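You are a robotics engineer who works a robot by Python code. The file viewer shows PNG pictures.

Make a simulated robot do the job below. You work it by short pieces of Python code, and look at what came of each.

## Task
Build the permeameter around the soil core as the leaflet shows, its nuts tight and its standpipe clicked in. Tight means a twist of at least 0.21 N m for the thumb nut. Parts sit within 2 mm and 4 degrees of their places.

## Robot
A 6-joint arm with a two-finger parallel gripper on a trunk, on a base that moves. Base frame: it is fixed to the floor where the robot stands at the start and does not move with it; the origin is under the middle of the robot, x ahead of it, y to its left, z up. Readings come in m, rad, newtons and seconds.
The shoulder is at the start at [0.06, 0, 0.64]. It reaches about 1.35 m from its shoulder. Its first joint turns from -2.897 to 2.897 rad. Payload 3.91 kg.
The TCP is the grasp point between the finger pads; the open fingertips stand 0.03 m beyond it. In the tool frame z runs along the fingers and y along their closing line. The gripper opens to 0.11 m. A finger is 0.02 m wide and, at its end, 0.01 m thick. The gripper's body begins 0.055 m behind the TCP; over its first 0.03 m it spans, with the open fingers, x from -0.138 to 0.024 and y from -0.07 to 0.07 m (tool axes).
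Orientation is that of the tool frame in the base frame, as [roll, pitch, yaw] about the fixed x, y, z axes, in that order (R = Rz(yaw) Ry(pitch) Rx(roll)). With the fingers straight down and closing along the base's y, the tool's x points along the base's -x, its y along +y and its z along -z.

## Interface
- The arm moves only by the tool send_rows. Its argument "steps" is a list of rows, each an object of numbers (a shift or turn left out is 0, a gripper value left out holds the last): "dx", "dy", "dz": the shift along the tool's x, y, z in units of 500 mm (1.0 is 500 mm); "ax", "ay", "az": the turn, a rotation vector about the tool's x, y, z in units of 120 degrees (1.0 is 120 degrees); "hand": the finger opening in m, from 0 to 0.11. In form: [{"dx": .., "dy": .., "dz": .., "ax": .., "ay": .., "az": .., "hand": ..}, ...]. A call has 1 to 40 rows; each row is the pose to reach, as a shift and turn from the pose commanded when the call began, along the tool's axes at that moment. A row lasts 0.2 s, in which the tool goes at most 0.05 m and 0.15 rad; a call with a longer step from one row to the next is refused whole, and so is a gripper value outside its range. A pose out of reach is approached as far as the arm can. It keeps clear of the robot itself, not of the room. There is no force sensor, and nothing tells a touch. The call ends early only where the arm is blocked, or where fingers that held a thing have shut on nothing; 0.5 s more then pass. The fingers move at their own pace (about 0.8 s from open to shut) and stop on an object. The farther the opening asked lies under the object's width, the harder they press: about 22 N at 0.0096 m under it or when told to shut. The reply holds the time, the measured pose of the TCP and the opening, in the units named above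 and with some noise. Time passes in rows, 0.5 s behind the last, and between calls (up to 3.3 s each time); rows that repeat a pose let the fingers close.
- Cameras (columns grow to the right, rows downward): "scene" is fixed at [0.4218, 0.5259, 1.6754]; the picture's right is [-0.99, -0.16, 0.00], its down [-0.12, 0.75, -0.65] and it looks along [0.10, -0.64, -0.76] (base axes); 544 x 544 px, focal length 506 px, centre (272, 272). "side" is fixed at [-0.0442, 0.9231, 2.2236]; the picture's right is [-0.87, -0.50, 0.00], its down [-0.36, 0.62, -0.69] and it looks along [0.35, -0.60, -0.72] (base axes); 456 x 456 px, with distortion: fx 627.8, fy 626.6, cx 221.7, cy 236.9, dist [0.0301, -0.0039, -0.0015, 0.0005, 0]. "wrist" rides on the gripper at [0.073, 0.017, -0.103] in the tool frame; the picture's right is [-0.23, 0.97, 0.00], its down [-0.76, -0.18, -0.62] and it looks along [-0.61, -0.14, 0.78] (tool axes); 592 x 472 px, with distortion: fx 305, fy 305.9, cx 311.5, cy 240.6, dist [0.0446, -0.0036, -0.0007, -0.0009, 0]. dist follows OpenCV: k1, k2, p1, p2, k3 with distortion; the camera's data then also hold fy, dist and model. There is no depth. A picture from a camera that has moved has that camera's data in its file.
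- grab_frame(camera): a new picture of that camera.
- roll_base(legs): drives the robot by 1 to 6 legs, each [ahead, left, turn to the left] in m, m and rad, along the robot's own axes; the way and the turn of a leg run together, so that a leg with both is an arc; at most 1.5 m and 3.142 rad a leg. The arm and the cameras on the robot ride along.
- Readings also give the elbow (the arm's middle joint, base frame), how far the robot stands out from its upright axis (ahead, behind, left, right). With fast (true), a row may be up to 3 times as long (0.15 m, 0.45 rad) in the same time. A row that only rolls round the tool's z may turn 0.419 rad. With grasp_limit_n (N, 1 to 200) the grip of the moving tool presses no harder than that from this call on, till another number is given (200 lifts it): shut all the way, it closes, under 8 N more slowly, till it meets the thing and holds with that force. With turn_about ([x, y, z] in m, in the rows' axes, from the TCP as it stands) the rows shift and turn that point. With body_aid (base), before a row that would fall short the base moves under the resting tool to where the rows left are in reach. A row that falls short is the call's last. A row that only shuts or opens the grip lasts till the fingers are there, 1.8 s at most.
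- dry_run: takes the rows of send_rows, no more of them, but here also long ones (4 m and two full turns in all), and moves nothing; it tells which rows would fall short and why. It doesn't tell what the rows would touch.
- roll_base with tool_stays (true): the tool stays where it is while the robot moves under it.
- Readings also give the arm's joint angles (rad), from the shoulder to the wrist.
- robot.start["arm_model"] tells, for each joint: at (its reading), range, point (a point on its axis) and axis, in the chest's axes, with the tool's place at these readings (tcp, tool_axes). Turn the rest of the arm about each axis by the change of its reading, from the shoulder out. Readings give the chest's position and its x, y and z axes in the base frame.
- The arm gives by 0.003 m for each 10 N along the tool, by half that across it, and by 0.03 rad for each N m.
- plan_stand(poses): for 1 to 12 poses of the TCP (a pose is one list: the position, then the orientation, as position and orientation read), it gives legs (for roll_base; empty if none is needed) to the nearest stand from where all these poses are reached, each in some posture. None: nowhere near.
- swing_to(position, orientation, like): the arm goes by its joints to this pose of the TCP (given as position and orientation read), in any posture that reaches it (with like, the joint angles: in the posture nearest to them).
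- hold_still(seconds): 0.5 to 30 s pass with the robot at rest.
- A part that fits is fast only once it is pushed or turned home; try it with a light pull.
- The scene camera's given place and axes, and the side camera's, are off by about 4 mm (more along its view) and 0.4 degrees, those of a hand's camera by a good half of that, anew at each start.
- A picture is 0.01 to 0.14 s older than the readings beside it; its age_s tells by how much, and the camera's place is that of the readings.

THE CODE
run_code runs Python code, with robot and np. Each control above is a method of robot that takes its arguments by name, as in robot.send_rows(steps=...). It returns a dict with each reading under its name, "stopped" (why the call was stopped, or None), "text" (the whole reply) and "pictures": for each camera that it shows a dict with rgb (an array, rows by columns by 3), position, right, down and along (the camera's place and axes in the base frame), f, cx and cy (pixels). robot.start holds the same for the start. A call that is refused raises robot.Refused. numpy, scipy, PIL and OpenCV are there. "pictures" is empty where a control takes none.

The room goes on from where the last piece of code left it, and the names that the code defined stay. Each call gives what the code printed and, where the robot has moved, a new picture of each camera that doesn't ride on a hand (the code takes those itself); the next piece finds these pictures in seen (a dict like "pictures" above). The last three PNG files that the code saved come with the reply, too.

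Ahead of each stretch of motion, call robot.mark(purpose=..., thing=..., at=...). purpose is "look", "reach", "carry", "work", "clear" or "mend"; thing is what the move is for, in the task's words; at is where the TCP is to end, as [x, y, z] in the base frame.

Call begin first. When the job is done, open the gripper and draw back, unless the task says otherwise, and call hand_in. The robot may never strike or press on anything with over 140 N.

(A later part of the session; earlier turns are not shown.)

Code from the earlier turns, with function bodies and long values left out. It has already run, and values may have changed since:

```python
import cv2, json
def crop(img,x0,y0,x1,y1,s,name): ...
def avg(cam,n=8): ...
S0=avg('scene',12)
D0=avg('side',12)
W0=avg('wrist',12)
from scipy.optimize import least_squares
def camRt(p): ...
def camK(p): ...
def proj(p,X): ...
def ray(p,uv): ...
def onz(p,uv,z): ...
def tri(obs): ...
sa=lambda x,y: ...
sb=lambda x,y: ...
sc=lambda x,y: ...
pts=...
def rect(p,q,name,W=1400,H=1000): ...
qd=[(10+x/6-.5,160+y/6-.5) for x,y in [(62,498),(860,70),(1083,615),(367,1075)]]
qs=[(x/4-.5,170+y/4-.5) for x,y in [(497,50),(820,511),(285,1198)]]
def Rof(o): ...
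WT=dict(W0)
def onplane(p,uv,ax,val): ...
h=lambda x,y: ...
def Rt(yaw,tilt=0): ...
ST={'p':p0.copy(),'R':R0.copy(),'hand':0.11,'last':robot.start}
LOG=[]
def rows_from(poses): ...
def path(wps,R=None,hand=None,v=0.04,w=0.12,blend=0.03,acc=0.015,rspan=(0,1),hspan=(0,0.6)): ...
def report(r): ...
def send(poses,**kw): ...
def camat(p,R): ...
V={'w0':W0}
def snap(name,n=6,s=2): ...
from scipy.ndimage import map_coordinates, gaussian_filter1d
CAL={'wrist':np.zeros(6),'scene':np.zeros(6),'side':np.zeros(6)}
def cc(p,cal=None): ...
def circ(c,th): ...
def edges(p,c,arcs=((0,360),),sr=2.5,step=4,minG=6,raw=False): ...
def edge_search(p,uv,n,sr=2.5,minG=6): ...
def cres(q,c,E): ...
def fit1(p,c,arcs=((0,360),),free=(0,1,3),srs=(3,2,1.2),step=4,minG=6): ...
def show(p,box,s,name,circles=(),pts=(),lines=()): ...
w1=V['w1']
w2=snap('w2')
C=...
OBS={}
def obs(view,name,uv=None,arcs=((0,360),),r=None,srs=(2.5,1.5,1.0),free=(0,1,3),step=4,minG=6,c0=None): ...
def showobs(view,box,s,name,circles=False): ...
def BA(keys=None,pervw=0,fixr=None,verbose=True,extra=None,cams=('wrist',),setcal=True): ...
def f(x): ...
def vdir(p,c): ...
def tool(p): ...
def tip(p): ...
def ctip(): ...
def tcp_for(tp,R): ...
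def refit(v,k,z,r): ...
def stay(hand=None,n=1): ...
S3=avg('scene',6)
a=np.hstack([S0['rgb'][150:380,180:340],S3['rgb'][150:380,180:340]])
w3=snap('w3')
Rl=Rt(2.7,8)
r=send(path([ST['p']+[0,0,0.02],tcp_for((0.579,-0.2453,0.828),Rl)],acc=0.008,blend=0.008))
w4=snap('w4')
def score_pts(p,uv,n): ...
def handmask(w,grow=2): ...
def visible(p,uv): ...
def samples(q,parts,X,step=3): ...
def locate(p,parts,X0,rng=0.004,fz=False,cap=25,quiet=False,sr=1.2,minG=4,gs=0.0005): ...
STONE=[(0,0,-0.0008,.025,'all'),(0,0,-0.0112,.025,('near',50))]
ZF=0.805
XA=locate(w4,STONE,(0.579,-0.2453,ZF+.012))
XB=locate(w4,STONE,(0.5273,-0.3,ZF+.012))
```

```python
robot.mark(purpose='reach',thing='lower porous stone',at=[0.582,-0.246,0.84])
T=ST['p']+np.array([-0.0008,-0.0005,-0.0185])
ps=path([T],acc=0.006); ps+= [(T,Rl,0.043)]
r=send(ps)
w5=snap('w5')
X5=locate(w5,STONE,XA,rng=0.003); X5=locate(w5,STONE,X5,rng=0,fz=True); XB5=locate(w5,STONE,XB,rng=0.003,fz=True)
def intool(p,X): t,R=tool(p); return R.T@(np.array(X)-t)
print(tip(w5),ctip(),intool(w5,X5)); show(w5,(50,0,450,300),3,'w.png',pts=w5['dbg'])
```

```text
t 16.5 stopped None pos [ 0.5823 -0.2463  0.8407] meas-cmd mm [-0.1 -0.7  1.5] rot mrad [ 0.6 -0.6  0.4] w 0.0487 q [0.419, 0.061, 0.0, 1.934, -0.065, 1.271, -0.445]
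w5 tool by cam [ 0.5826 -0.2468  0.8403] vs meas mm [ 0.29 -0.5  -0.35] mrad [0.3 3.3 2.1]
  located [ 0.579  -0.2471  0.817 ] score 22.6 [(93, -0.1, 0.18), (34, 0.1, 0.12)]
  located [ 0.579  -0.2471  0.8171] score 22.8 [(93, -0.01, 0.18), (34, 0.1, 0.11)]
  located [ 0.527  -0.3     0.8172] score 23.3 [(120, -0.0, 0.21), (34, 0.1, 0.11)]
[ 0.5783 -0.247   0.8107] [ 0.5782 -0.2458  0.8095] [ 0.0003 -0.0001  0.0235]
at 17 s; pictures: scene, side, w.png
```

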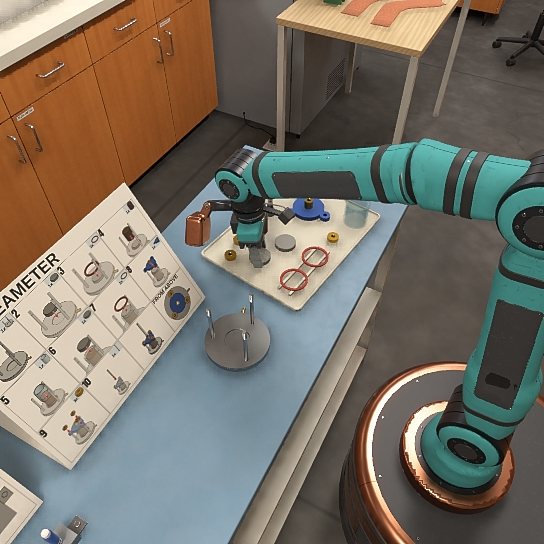

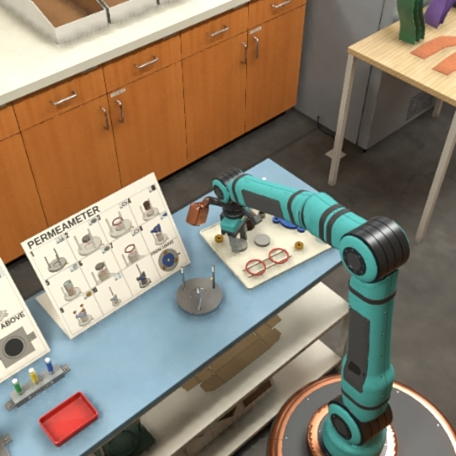

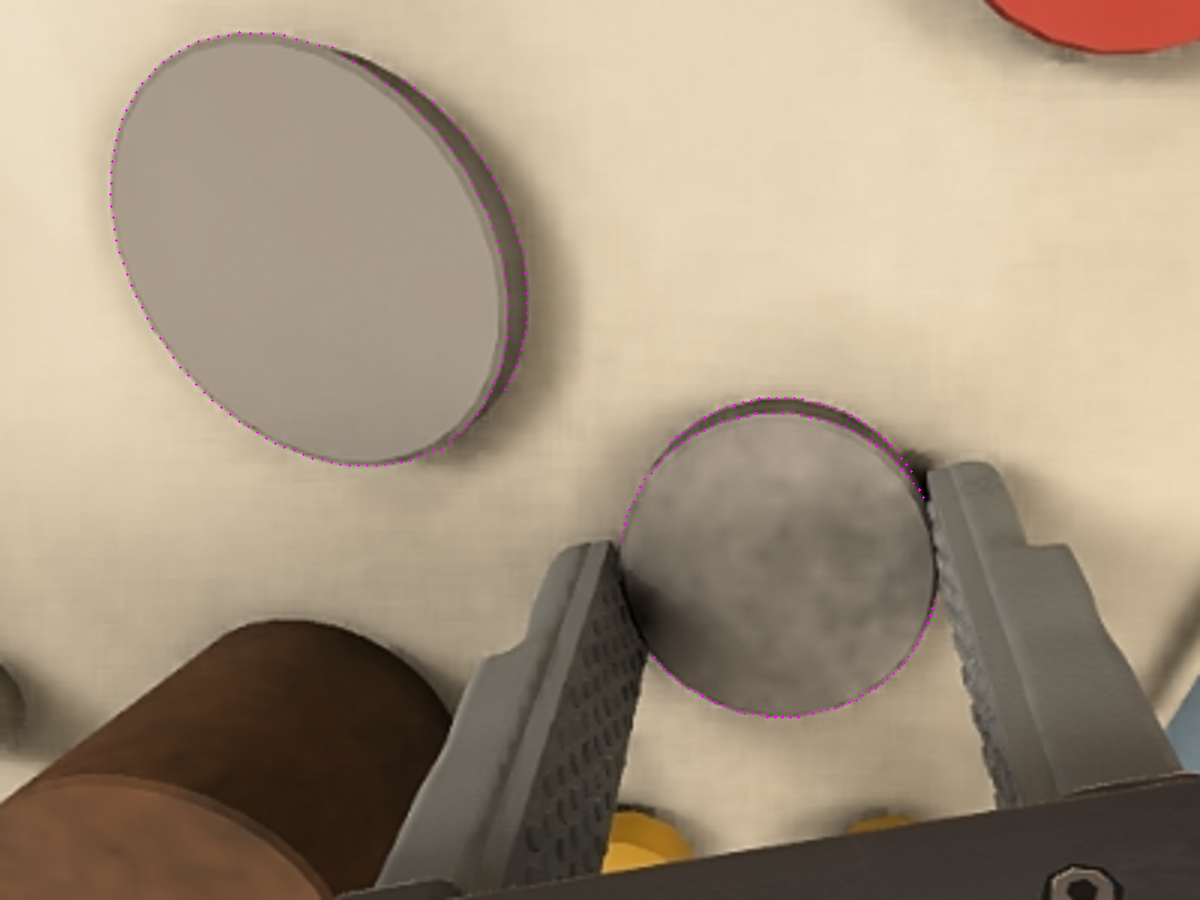

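```python
HELD=intool(w5,X5)
K3={'captop':C['boss'][:3],'lugfar':C['lugfar'][:3],'lugL':C['lugL'][:3],'lugR':C['lugR'][:3],'nut3':C['nut3'][:3],'ring1':(0.4531,-0.2644,.8165),'ring2':(0.4915,-0.1891,0.8165),'nut2':C['nut2'][:3],'stoneA':(0.5669,-0.224,0.8165),'stoneB':(0.5273,-0.2999,0.8165),'core':C['core'][:3]}
for kind,p,fn,i in(('scene',S0,sa,0),('side',D0,sb,1)):
    def f(x):
        q=cc(p,{kind:x}); return np.r_[np.concatenate([(proj(q,K3[k])[0]-fn(*pts[k][i]))/0.3 for k in K3]),x/np.array([.003,.003,.005,.005,.005,.005])]
    s=least_squares(f,np.zeros(6),x_scale=1e-3); CAL[kind]=s.x; print(kind,s.x*1000,np.std(s.fun[:-6])*.3)
Sq,Dq=cc(S0),cc(D0)
for k in['st1','st2','st3','base','pipe','tray1','tray2','tray3','tray4']: print(k,tri([(Sq,sa(*pts[k][0])),(Dq,sb(*pts[k][1]))])[0])
print('st2 foot',tri([(Sq,sa(313,916)),(cc(w1),h(1104,276))]),'st1 foot',tri([(Sq,sa(112,988)),(cc(w1),h(1171,397))]))
LQ=np.array([tri([(Sq,qs[i]),(Dq,qd[i+1])])[0] for i in range(3)]); print(LQ, onz(Sq,qs[1:],0.802))
S5=avg('scene',4);S5['kind']='scene';D5=avg('side',4);D5['kind']='side'
def boxl(t,R,xs,ys,zs):
    P=lambda i,j,k:t+R@np.array([xs[i],ys[j],zs[k]])
    return [[P(0,0,k),P(0,1,k),P(1,1,k),P(1,0,k),P(0,0,k)] for k in(0,1)]+[[P(i,j,0),P(i,j,1)] for i in(0,1) for j in(0,1)]
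t,R=tool(w5); L=boxl(t,R,(-.138,-.095),(-.035,.035),(-.075,-.14))
show(S5,(170,170,300,290),7,'a.png',lines=L); show(D5,(170,170,270,265),8,'b.png',lines=L)
t,R=tool(W0); L=boxl(t,R,(-.138,-.095),(-.035,.035),(-.075,-.14)); show(S0,(330,0,450,120),7,'c.png',lines=L)
```

```text
scene [-1.5354 -0.4975 -1.3955  3.5818  0.5951  0.1598] 0.21782369997648882
side [-1.2391 -0.313  -0.7066 -0.6994  2.3392 -4.6384] 0.15039442842990883
st1 [ 0.6335 -0.0129  0.9098]
st2 [ 0.561  -0.0598  0.9103]
st3 [0.5565 0.0269 0.9073]
base [ 0.5836 -0.0171  0.8097]
pipe [ 0.5792 -0.3968  0.9698]
tray1 [ 0.5482 -0.557   0.8134]
tray2 [ 0.3069 -0.4361  0.8097]
tray3 [ 0.4741 -0.1181  0.8   ]
tray4 [ 0.7162 -0.2361  0.8095]
st2 foot (array([ 0.5597, -0.0584,  0.8153]), [np.float64(0.9), np.float64(0.9)]) st1 foot (array([ 0.6338, -0.0106,  0.8158]), [np.float64(0.2), np.float64(0.2)])
[[ 0.8209 -0.1691  1.0624]
 [ 0.679  -0.1207  0.7982]
 [ 0.8123  0.2789  0.8005]] [[ 0.6779 -0.1173  0.802 ]
 [ 0.812   0.2797  0.802 ]]
at 17 s; pictures: a.png, b.png, c.png
```

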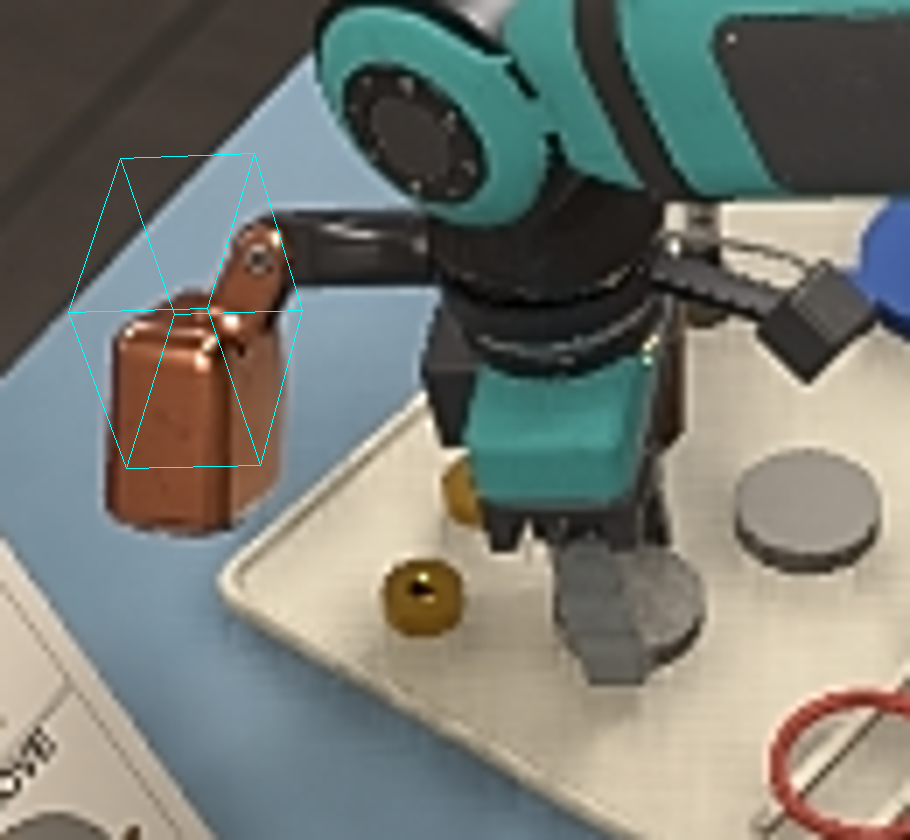

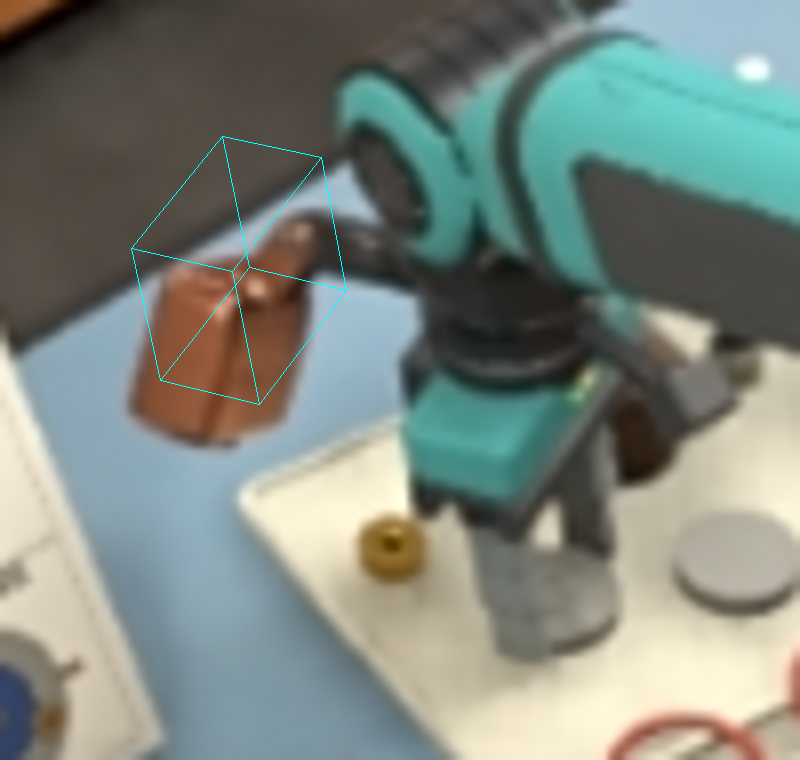

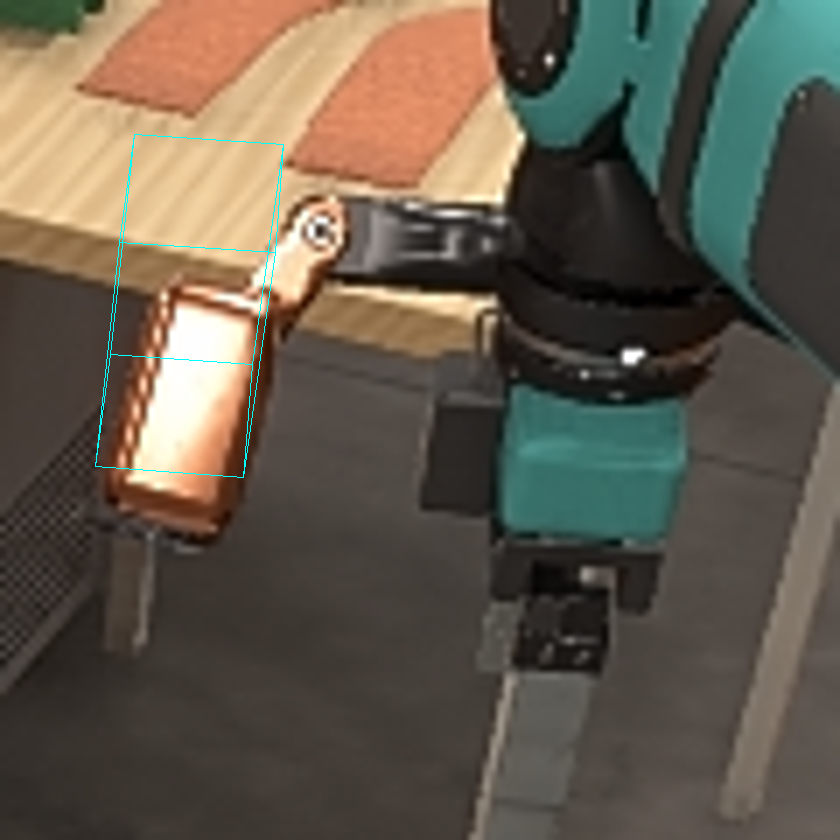

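```python
robot.mark(purpose='carry',thing='lower porous stone',at=[0.586,-0.0125,0.848])
r=send(path([ST['p']+[0,0,0.06],tcp_for((0.580,-0.19,0.94),Rl),tcp_for((0.5823,-0.0125,0.935),Rl)],v=0.035,acc=0.012,blend=0.04))
w6=snap('w6')
```

```text
t 19.4 stopped None pos [ 0.5852 -0.0126  0.9663] meas-cmd mm [-1.3 -0.3  1.6] rot mrad [-1.5 -0.7  0.7] w 0.0487 q [0.019, -0.068, 0.0, 1.84, -0.01, 1.508, -0.066]
w6 tool by cam [ 0.5838 -0.0119  0.966 ] vs meas mm [-1.43  0.68 -0.33] mrad [0.4 1.8 2. ]
at 19 s; pictures: scene, side, w.png
```

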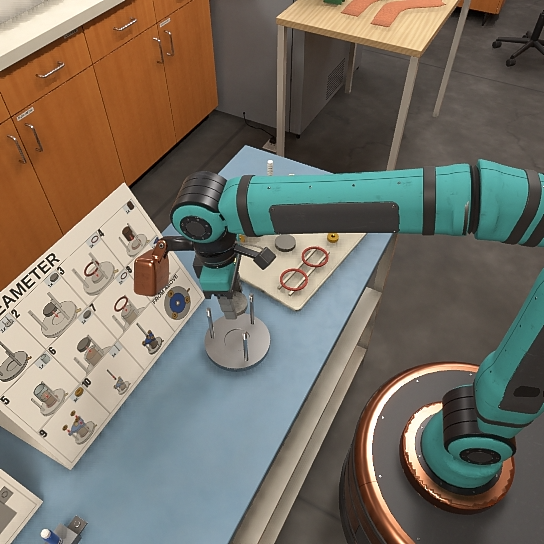

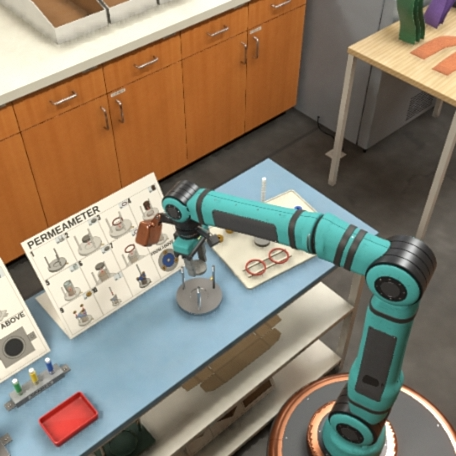

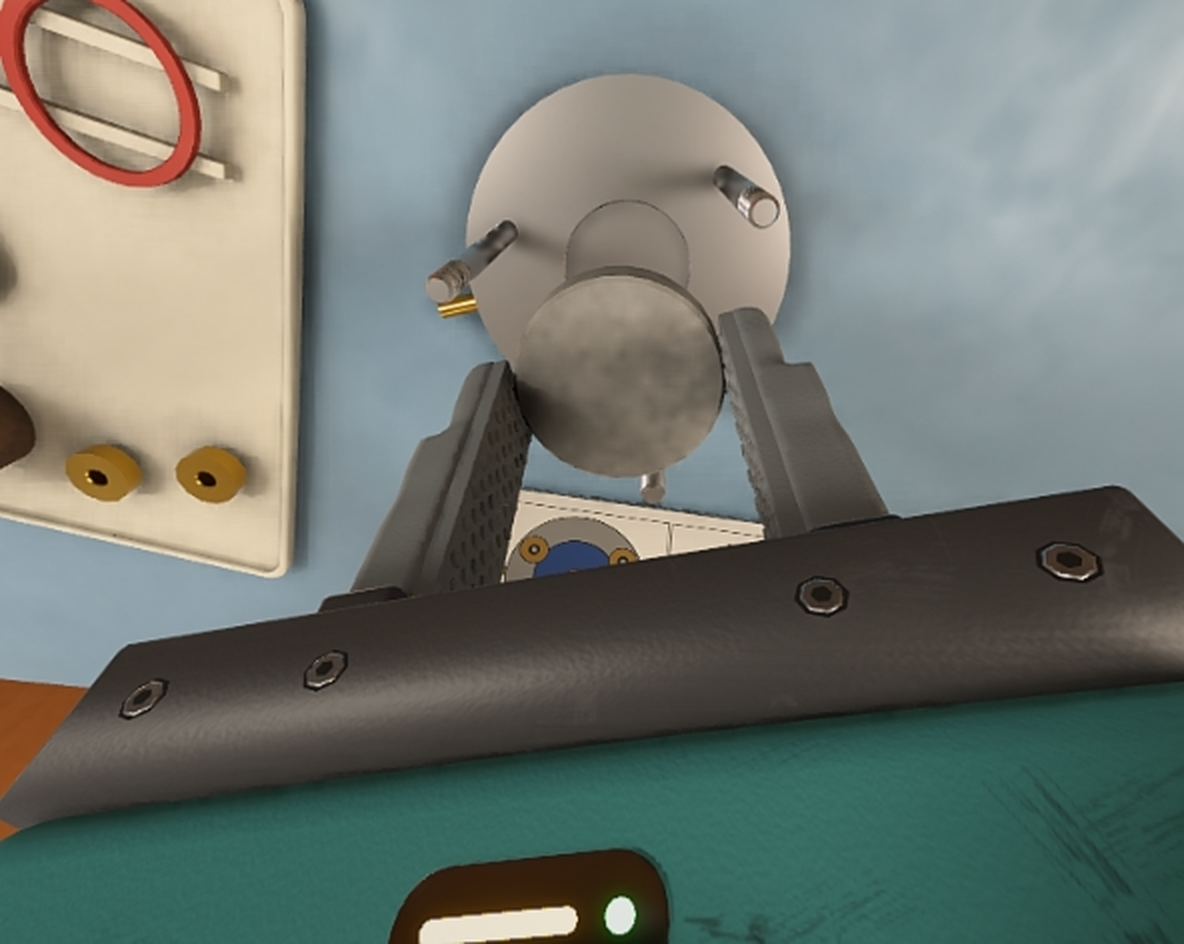

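```python
t,R=tool(w6)
X6=locate(w6,STONE,t+R@HELD,rng=0.001,fz=True); print('held',intool(w6,X6),HELD)
C['plate']=np.array([0.583,-0.0125,0.815,0.066]); C['recess']=np.array([0.583,-0.0125,0.815,0.026])
pl=onz(cc(w6),[h(630,74),h(467,235),h(791,235),h(503,348)],0.815); 
s=least_squares(lambda x:np.hypot(pl[:,0]-x[0],pl[:,1]-x[1])-x[2],[.58,-.01,.06]); print(s.x)
obs('w6','plate',c0=[s.x[0],s.x[1],.815,s.x[2]],arcs=((60,300),),step=2)
obs('w6','recess',c0=[s.x[0],s.x[1],.815,.026],arcs=((70,280),),minG=3)
obs('w1','plate',c0=[s.x[0],s.x[1],.815,s.x[2]],arcs=((200,350),),step=2)
obs('w2','plate',c0=[s.x[0],s.x[1],.815,s.x[2]],arcs=((220,320),),step=2)
V['S0']=S0; obs('S0','plate',c0=[s.x[0],s.x[1],.815,s.x[2]],step=3)
tops=[h(654,493),h(440,289),h(763,210)]
for z in(.9,.905,.91,.915):
    P=onz(cc(w6),tops,z); c=P.mean(0); print(z,c,np.linalg.norm(P-c,axis=1),np.degrees(np.arctan2(*(P-c)[:,1::-1].T)))
print(onz(cc(w6),[h(507,231),h(724,176)],.815), tip(w6))
show(w6,(200,25,410,260),5,'a.png',pts=[OBS[('w6','plate')],OBS[('w6','recess')]]); showobs('w1',(490,70,592,230),5,'b.png'); showobs('w2',(490,70,592,230),5,'c.png')
```

```text
located [ 0.5802 -0.0123  0.9426] score 20.8 [(90, -0.01, 0.24), (34, 0.1, 0.2)]
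held [ 0.0002 -0.0002  0.0237] [ 0.0003 -0.0001  0.0235]
[ 0.5798 -0.0135  0.0656]
w6 plate [ 0.5806 -0.0142  0.815   0.0661] 115 0.14
w6 recess [ 0.5799 -0.014   0.815   0.026 ] 47 0.18
w1 plate [ 0.5827 -0.013   0.815   0.0662] 58 0.15
w2 plate [ 0.5822 -0.0212  0.815   0.0591] 21 0.24
S0 plate [ 0.5834 -0.0148  0.815   0.0661] 116 0.16
0.9 [ 0.5835 -0.015   0.9   ] [0.0531 0.0529 0.053 ] [   2.9461 -117.1095  123.0634]
0.905 [ 0.5819 -0.0145  0.905 ] [0.0516 0.0514 0.0515] [   2.9461 -117.1095  123.0634]
0.91 [ 0.5803 -0.014   0.91  ] [0.0501 0.0499 0.05  ] [   2.9461 -117.1095  123.0634]
0.915 [ 0.5787 -0.0135  0.915 ] [0.0486 0.0484 0.0485] [   2.9461 -117.1095  123.0634]
[[ 0.5574 -0.059   0.815 ]
 [ 0.5531  0.0282  0.815 ]] [ 0.5796 -0.0122  0.9363]
at 19 s; pictures: a.png, b.png, c.png
```

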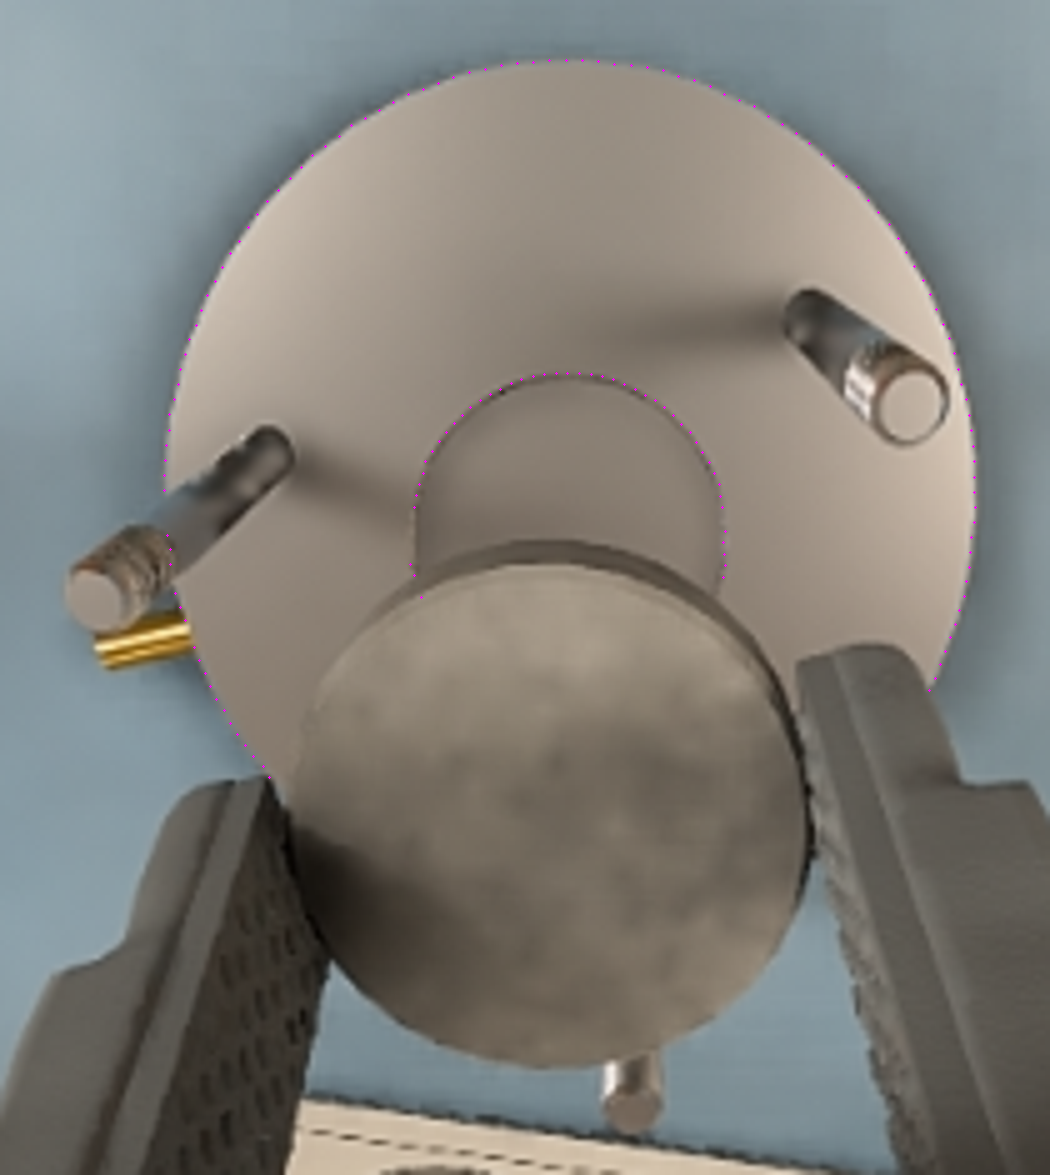

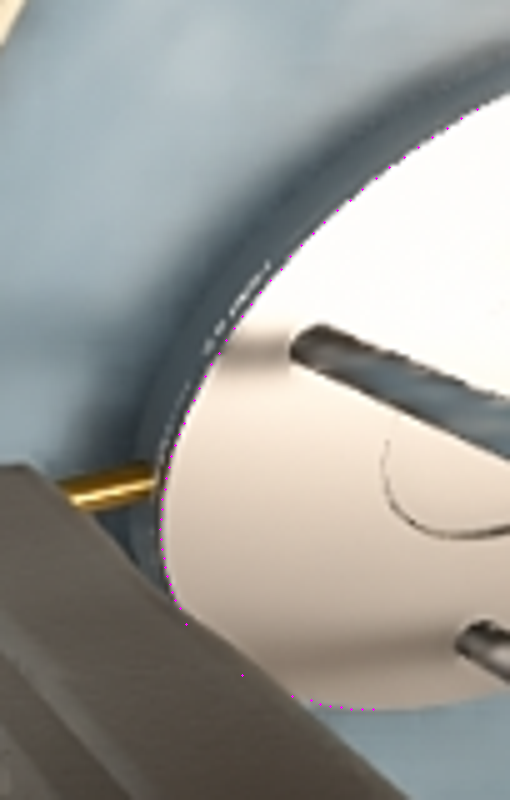

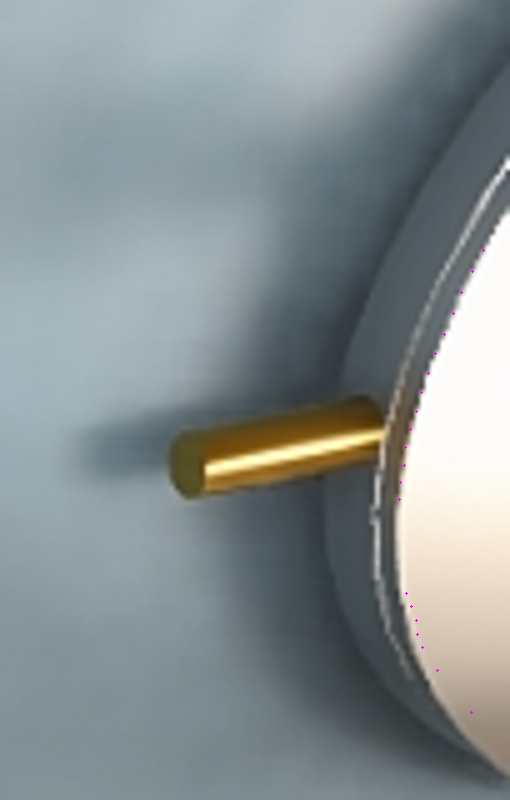

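```python
for k in [('w2','plate')]: OBS.pop(k)
def cam_in_tool(p,w):
    q=dict(cc(p)); t,R=tool(w); q['position']=R.T@(q['position']-t)
    for k in('right','down','along'): q[k]=R.T@q[k]
    return q
a0=lambda x,y:(330+x/7-.5,y/7-.5); a5=lambda x,y:(170+x/7-.5,170+y/7-.5)
for nm,u0,u5 in[('box low corner',(420,509),(440,443)),('box top corner',(436,392),(423,365)),('copper low outer',(103,500),(108,518)),('copper low inner',(222,538),(230,533))]:
    print(nm,tri([(cam_in_tool(S0,W0),a0(*u0)),(cam_in_tool(S5,w5),a5(*u5))]))
S6=avg('scene',4);S6['kind']='scene';D6=avg('side',4);D6['kind']='side'
t,R=tool(w6); L=boxl(t,R,(-.024,.024),(-.057,.057),(-.0556,-.07))
show(S6,(120,200,290,380),6,'a.png',lines=L)
```

```text
box low corner (array([-0.043 ,  0.0142, -0.0606]), [np.float64(2.0), np.float64(2.0)])
box top corner (array([-0.0432,  0.0121, -0.0936]), [np.float64(0.3), np.float64(0.3)])
copper low outer (array([-0.1351,  0.0628, -0.0804]), [np.float64(1.2), np.float64(1.2)])
copper low inner (array([-0.0999,  0.0598, -0.0701]), [np.float64(1.0), np.float64(1.0)])
at 19 s; pictures: a.png
```

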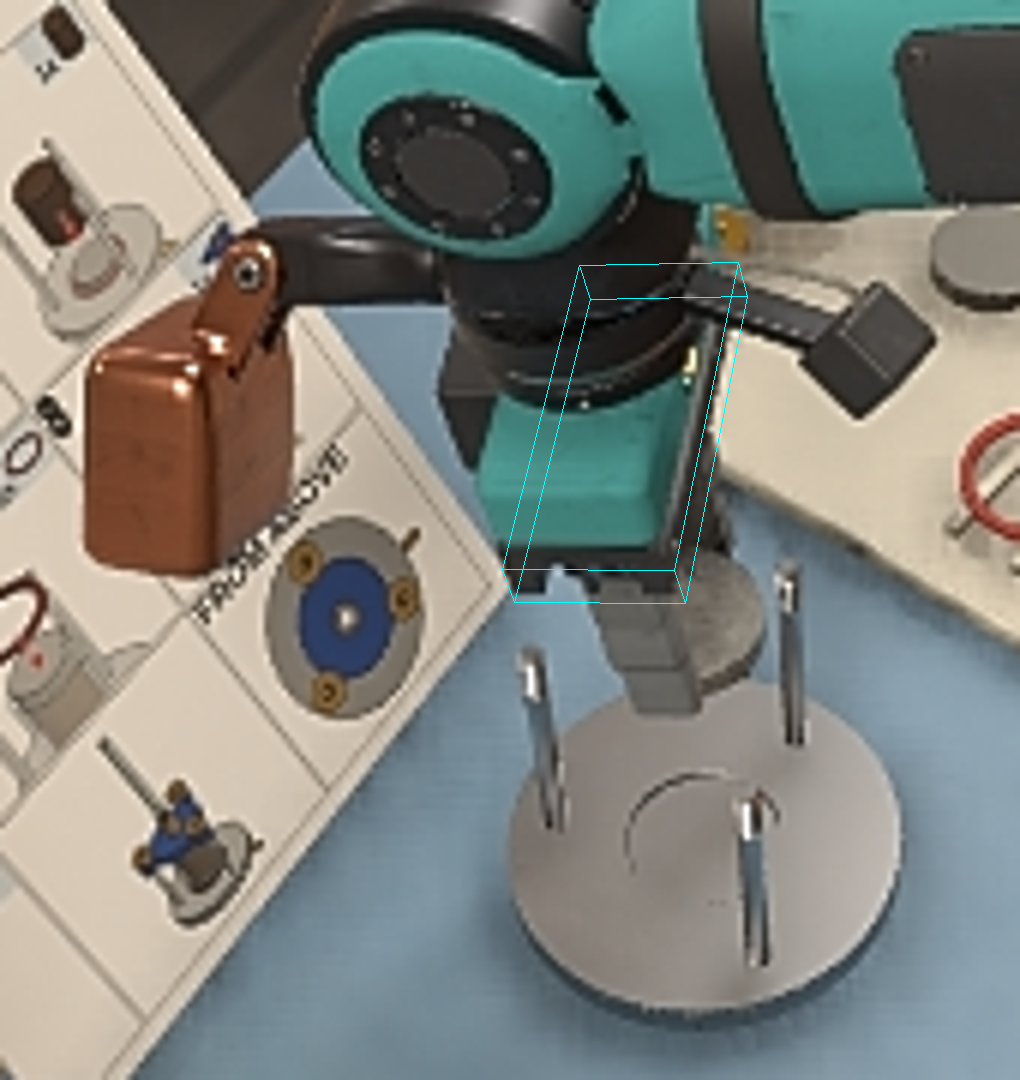

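```python
T=ST['p']+np.array([0.0003,-0.0018,0.8305-0.9363])
r=send(path([T+[0,0,0.07],T],v=0.025,acc=0.008))
w7=snap('w7'); t,R=tool(w7)
X7=locate(w7,STONE,t+R@HELD,rng=0.001,fz=True); print('held',intool(w7,X7))
PLATE=[(0,0,0,.066,((75,110),(135,225),(255,290)))]
B7=locate(w7,PLATE,(0.581,-0.014,0.815),rng=0.003); B7z=locate(w7,PLATE,B7,rng=0,fz=True); print(tip(w7))
show(w7,(130,20,500,300),3,'w.png',pts=w7['dbg'])
S7=avg('scene',8);S7['kind']='scene';D7=avg('side',8);D7['kind']='side'
L=boxl(t,R,(-.043,-.024),(-.013,.013),(-.0606,-.0936))
show(S7,(185,270,275,375),10,'a.png',lines=L); show(S7,(185,270,275,375),10,'b.png')
```

```text
t 21.2 stopped None pos [ 0.5886 -0.0148  0.8598] meas-cmd mm [ 1.8 -0.7  0.9] rot mrad [ 0.6 -0.6  0.4] w 0.0487 q [0.024, -0.024, 0.0, 1.991, -0.01, 1.311, -0.068]
w7 tool by cam [ 0.5887 -0.0141  0.8593] vs meas mm [ 0.09  0.69 -0.48] mrad [-0.5  2.3  1.7]
  located [ 0.5851 -0.0144  0.8361] score 18.1 [(92, -0.01, 0.39), (32, 0.1, 0.16)]
held [ 0.0003 -0.0001  0.0235]
  located [ 0.5825 -0.0134  0.815 ] score 20.3 [(48, -0.02, 0.26)]
  located [ 0.5826 -0.0134  0.8151] score 20.2 [(50, -0.01, 0.32)]
[ 0.5845 -0.0143  0.8296]
at 21 s; pictures: scene, side, w.png, a.png, b.png
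```

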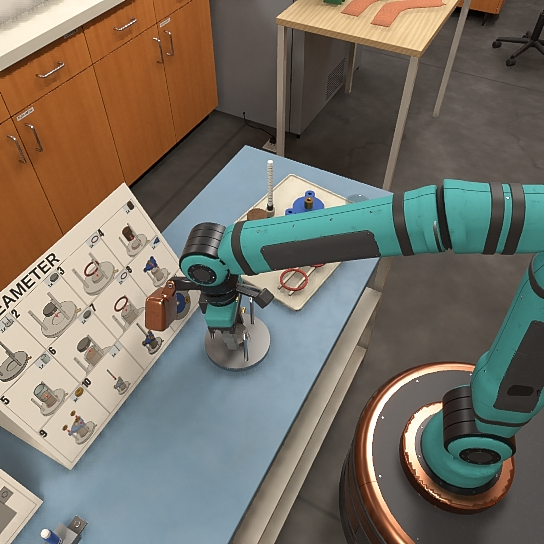

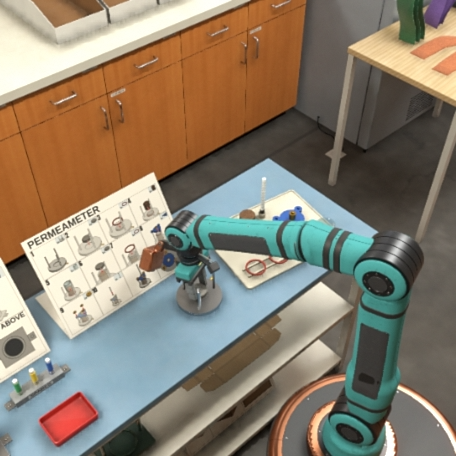

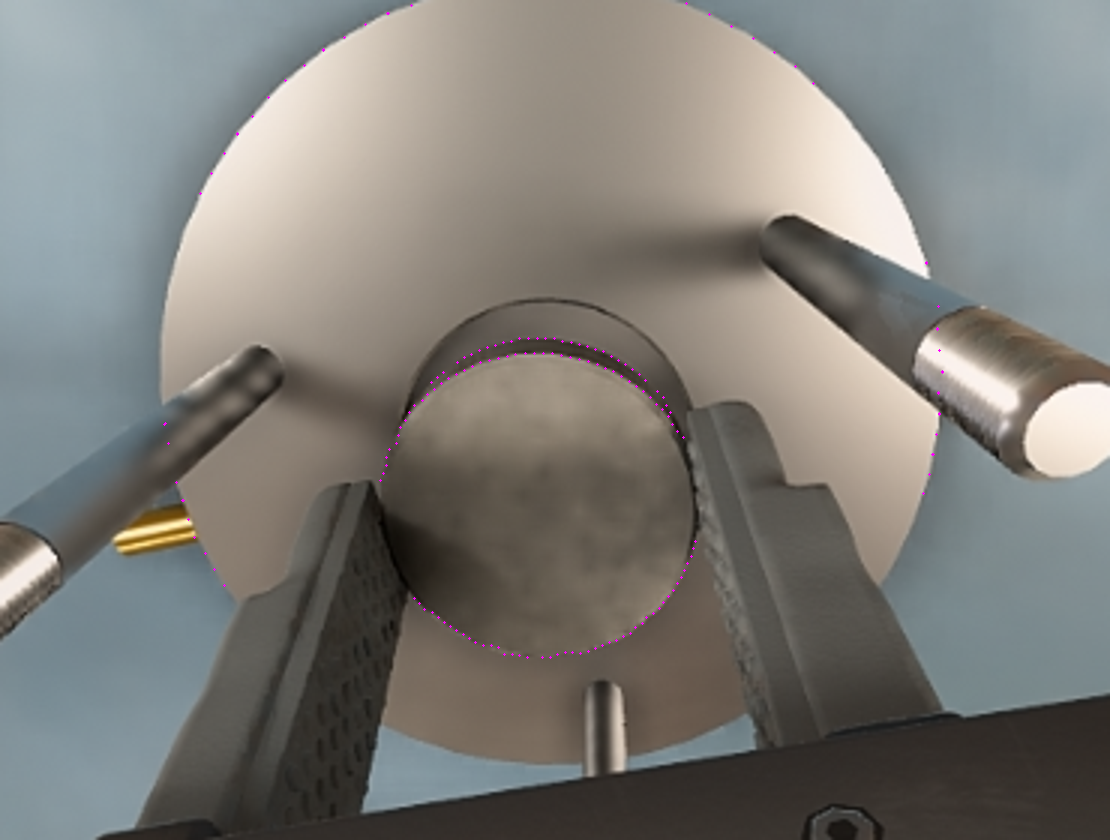

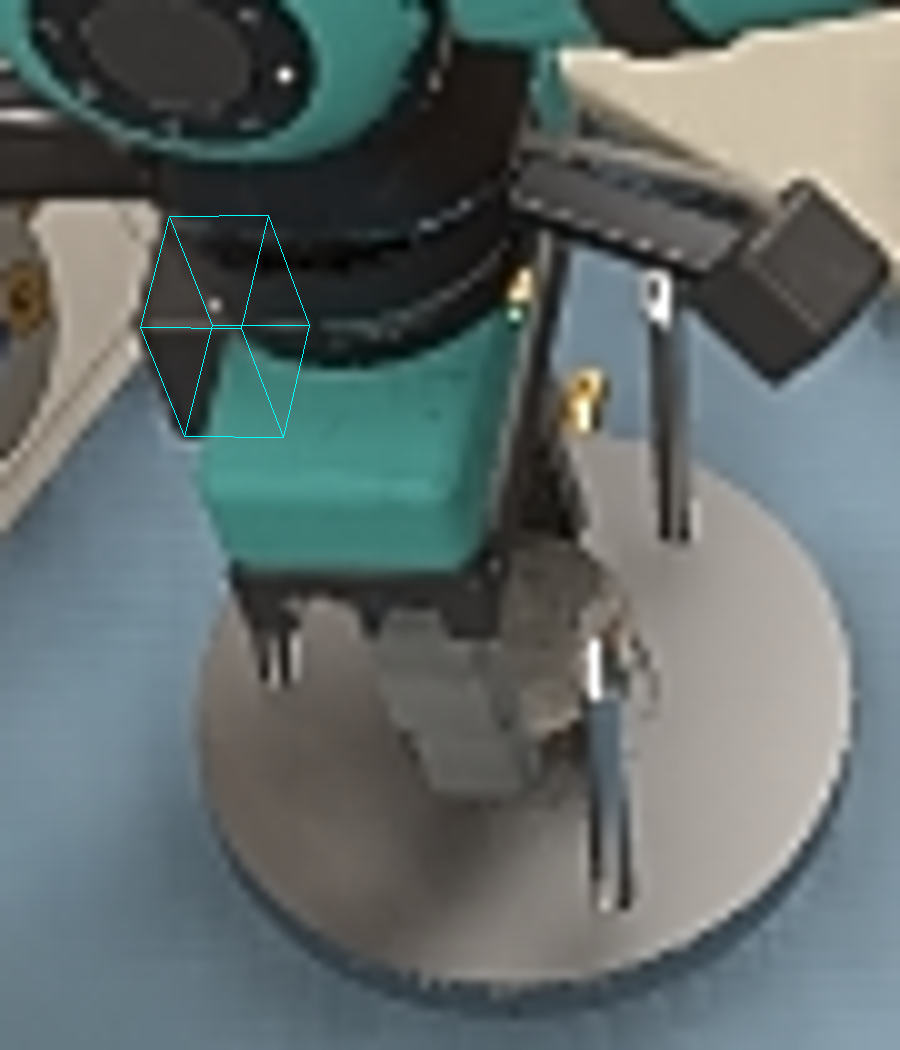

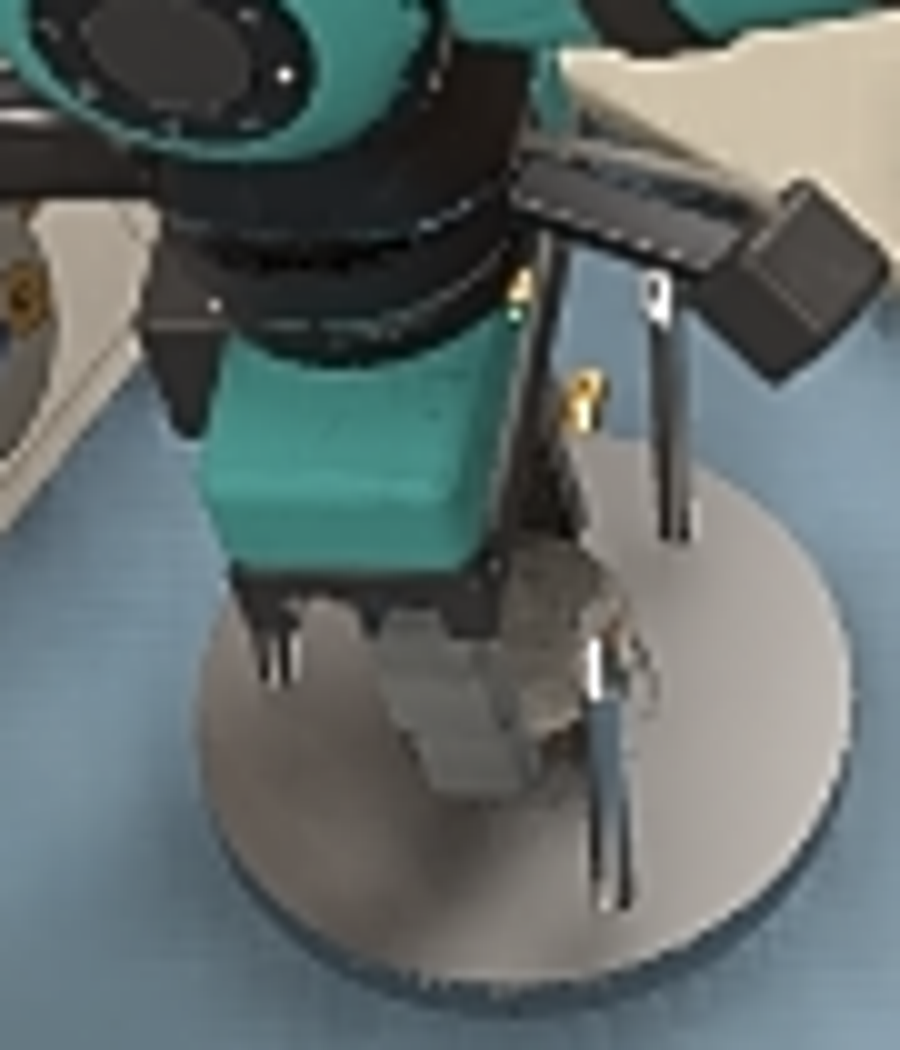

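```python
a7=lambda x,y:(185+x/10-.5,270+y/10-.5); a6=lambda x,y:(120+x/6-.5,200+y/6-.5)
for nm,u0,u6,u7 in[('box low corner',(420,509),(464,462),(176,432)),('box top corner',(436,392),(439,392),(138,326))]:
    print(nm,tri([(cam_in_tool(S0,W0),a0(*u0)),(cam_in_tool(S6,w6),a6(*u6)),(cam_in_tool(S7,w7),a7(*u7))]))
PLATE=[(0,0,0,.066,'all')]
w7['dbg']=[]
for p in(w6,w7):
    B=locate(p,[(0,0,0,.066,((75,290),(-20,25)) if p is w7 else ((65,295),))],(0.5815,-0.014,0.815),rng=0.002,fz=True)
def darkline(p,c,arcs,sr=2.5):
    q=cc(p); th=np.radians(np.concatenate([np.arange(a,b,3) for a,b in arcs])); uv=proj(q,circ(c,th)); tg=proj(q,circ(c,th+1e-3))-uv; tg/=np.linalg.norm(tg,axis=1,keepdims=True); n=np.c_[tg[:,1],-tg[:,0]]
    s=np.arange(-sr,sr,.1); g=p['rgb'].mean(2); out=[]
    for u,nn in zip(uv,n):
        xy=u+s[:,None]*nn; out.append(xy[np.argmin(gaussian_filter1d(map_coordinates(g,[xy[:,1],xy[:,0]],order=1),4))])
    return np.array(out)
E=darkline(w7,[B[0],B[1],.815,.026],((110,255),)); s=least_squares(lambda x:cres(cc(w7),[x[0],x[1],.815,x[2]],E),[B[0],B[1],.026],x_scale=1e-3,loss='cauchy',f_scale=.3); print('recess',s.x,np.std(s.fun))
for l in LOG: print(l[2]['chest position'],l[2]['chest axes'][2],l[2]['robot x, y, heading'])
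crop(w1['rgb'],555,145,592,185,20,'a.png')
show(w1,(555,145,592,185),20,'b.png',circles=[[0.5827,-0.013,.815,.026],[0.5827,-0.013,.812,.026]])
```

```text
box low corner (array([-0.0441,  0.0133, -0.0613]), [np.float64(3.5), np.float64(2.8), np.float64(0.8)])
box top corner (array([-0.0436,  0.0142, -0.0947]), [np.float64(0.5), np.float64(1.1), np.float64(0.9)])
  located [ 0.5805 -0.0142  0.8156] score 22.2 [(76, -0.0, 0.18)]
  located [ 0.5825 -0.0134  0.8151] score 21.3 [(82, -0.0, 0.28)]
recess [ 0.5811 -0.0128  0.0246] 1.116421502770097
[0.0621, -0.0011, 0.639] [0.0022, -0.0008, 1.0] [0.0027, -0.0027, -0.002]
[0.0625, -0.0011, 0.639] [0.0028, -0.0008, 1.0] [0.0027, -0.0027, -0.002]
[0.0619, -0.0007, 0.6391] [0.0019, -0.0002, 1.0] [0.0027, -0.0027, -0.002]
[0.0632, -0.0014, 0.6392] [0.003, -0.0009, 1.0] [0.0027, -0.0027, -0.002]
[0.0631, -0.0014, 0.6392] [0.0031, -0.0009, 1.0] [0.0027, -0.0027, -0.002]
[0.0621, -0.0004, 0.6383] [0.0026, 0.0, 1.0] [0.0027, -0.0027, -0.002]
[0.0622, -0.0004, 0.6383] [0.0029, -0.0001, 1.0] [0.0027, -0.0027, -0.002]
at 21 s; pictures: a.png, b.png
```

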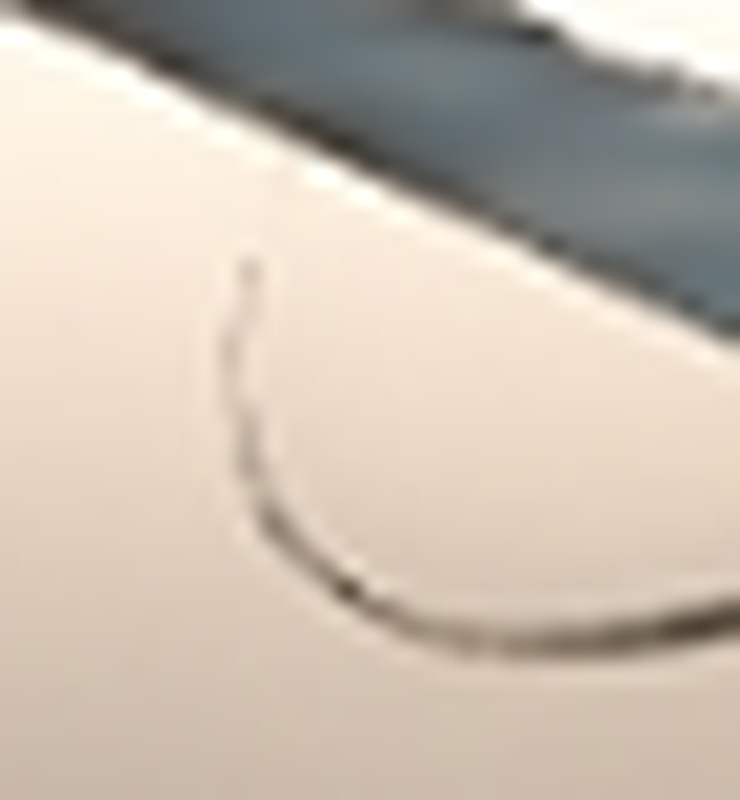

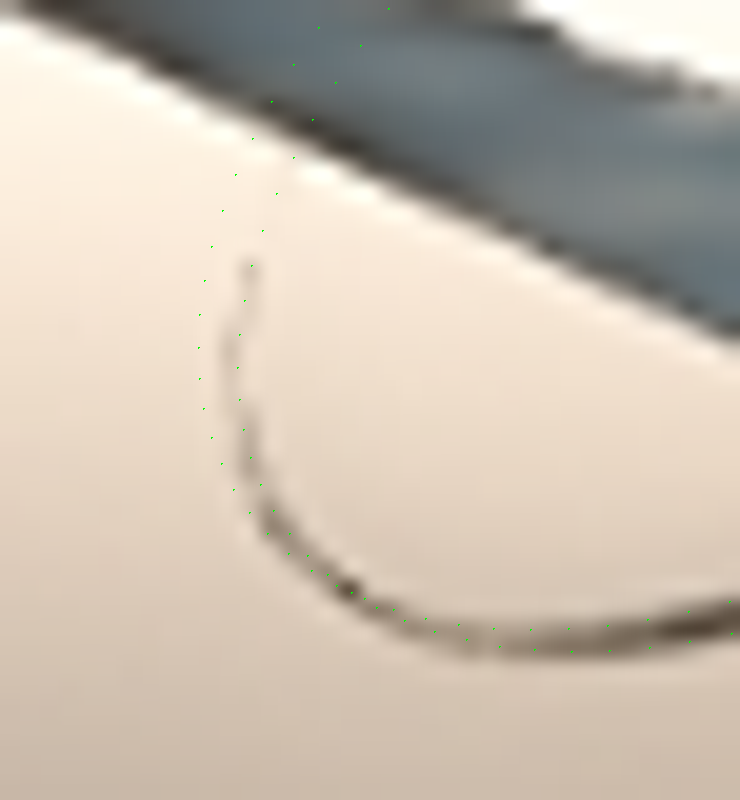

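```python
bot=HELD+Rl.T@np.array([0,0,-0.012])
def aim(pt_tool,delta,R): return ST['p']+ST['R']@pt_tool+np.array(delta)-R@pt_tool
R5=Rt(2.7,5)
T=aim(bot,[-0.0022,0.001,-0.005],R5)
r=send(path([T],R5,acc=0.003,w=0.03))
w8=snap('w8'); t,R=tool(w8)
def held_view(p,Rgrip):
    """the same picture, with the camera posed as if the tool had the orientation it gripped with"""
    q=dict(p); q.pop('dbg',None); q.update({k:v for k,v in camat(tool(p)[0],Rgrip).items() if k in('position','right','down','along')}); return q
hv=held_view(w8,tool(w5)[1]); Xh=locate(hv,STONE,t+tool(hv)[1]@HELD,rng=0.001,fz=True); print('held',intool(hv,Xh))
PLATE=[(0,0,0,.066,((75,290),(-20,25)))]
B8=locate(w8,PLATE,(0.5825,-0.0134,0.815),rng=0.003,fz=True); print('stone bottom - base',t+R@bot-B8, tip(w8))
show(w8,(130,20,500,300),3,'w.png',pts=w8['dbg'],circles=[[*B8,.026]])
```

```text
t 22.2 stopped None pos [ 0.5849 -0.0126  0.8576] meas-cmd mm [2.2 0.6 3.6] rot mrad [-0.4 -3.3  0.5] w 0.0487 q [0.023, -0.049, 0.0, 2.021, -0.009, 1.25, -0.068]
w8 tool by cam [ 0.5838 -0.0138  0.8562] vs meas mm [-1.1  -1.17 -1.44] mrad [ 0.3  1.  -0.2]
  located [ 0.5802 -0.014   0.833 ] score 18.8 [(92, -0.0, 0.33), (33, 0.1, 0.3)]
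held [ 0.0003 -0.0001  0.0234]
  located [ 0.5816 -0.0145  0.8151] score 21.8 [(74, -0.0, 0.28)]
stone bottom - base [0.0005 0.0005 0.0056] [ 0.5813 -0.0139  0.8263]
at 22 s; pictures: scene, side, w.png
```

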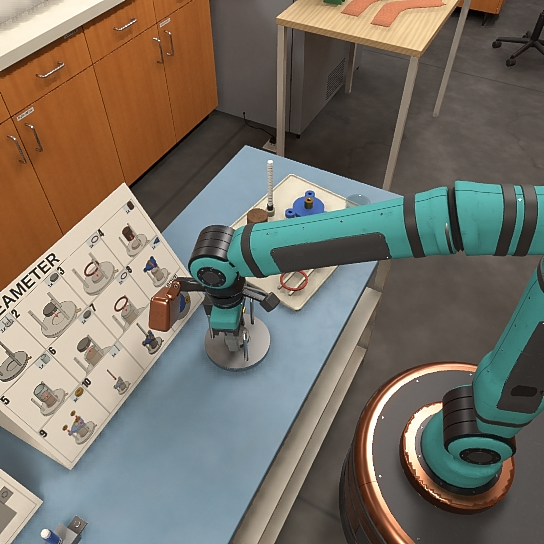

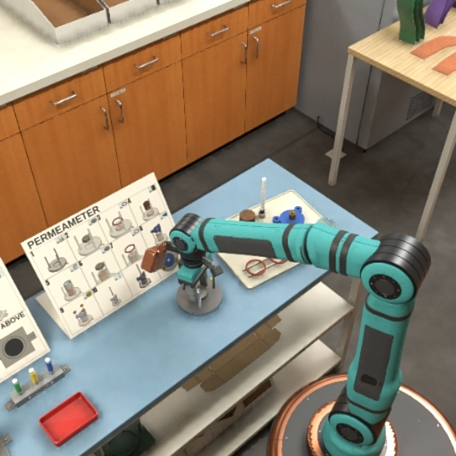

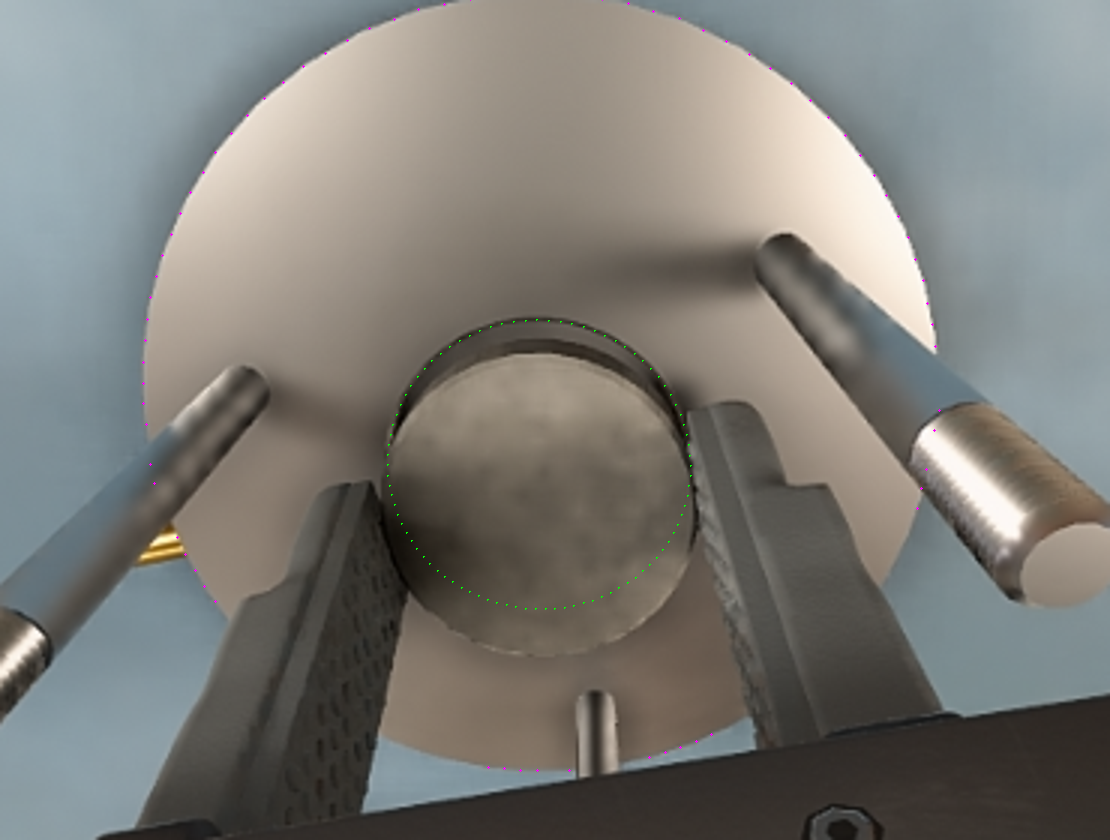

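```python
T=ST['p']+[-0.0008,-0.0005,-0.0015]
r=send([(T,R5,None),(T,R5,None),(T,R5,0.052)])
w9=snap('w9')
B9=locate(w9,PLATE,B8,rng=0.003,fz=True)
X9=locate(w9,STONE[:1],B9+[0,0,0.010],rng=0.004); X9z=locate(w9,STONE[:1],X9,rng=0,fz=True); print('stone-base',X9-B9,X9z-B9,tip(w9))
show(w9,(200,90,420,270),5,'w.png')
```

```text
t 23.1 stopped None pos [ 0.5839 -0.0137  0.8568] meas-cmd mm [ 2.  -0.   4.3] rot mrad [-7.2 -7.6 -3.9] w 0.0517 q [0.023, -0.052, 0.0, 2.025, -0.012, 1.246, -0.061]
w9 tool by cam [ 0.5833 -0.0139  0.8565] vs meas mm [-0.58 -0.15 -0.3 ] mrad [ 3.4 -0.5  2.8]
  located [ 0.5822 -0.014   0.8158] score 21.3 [(71, 0.01, 0.22)]
  located [ 0.5807 -0.0143  0.8258] score 18.7 [(120, 0.32, 0.52)]
  located [ 0.5816 -0.0143  0.8244] score 19.4 [(119, 0.0, 0.29)]
stone-base [-0.0015 -0.0004  0.01  ] [-0.0007 -0.0004  0.0086] [ 0.581  -0.0141  0.8266]
at 23 s; pictures: scene, side, w.png
```

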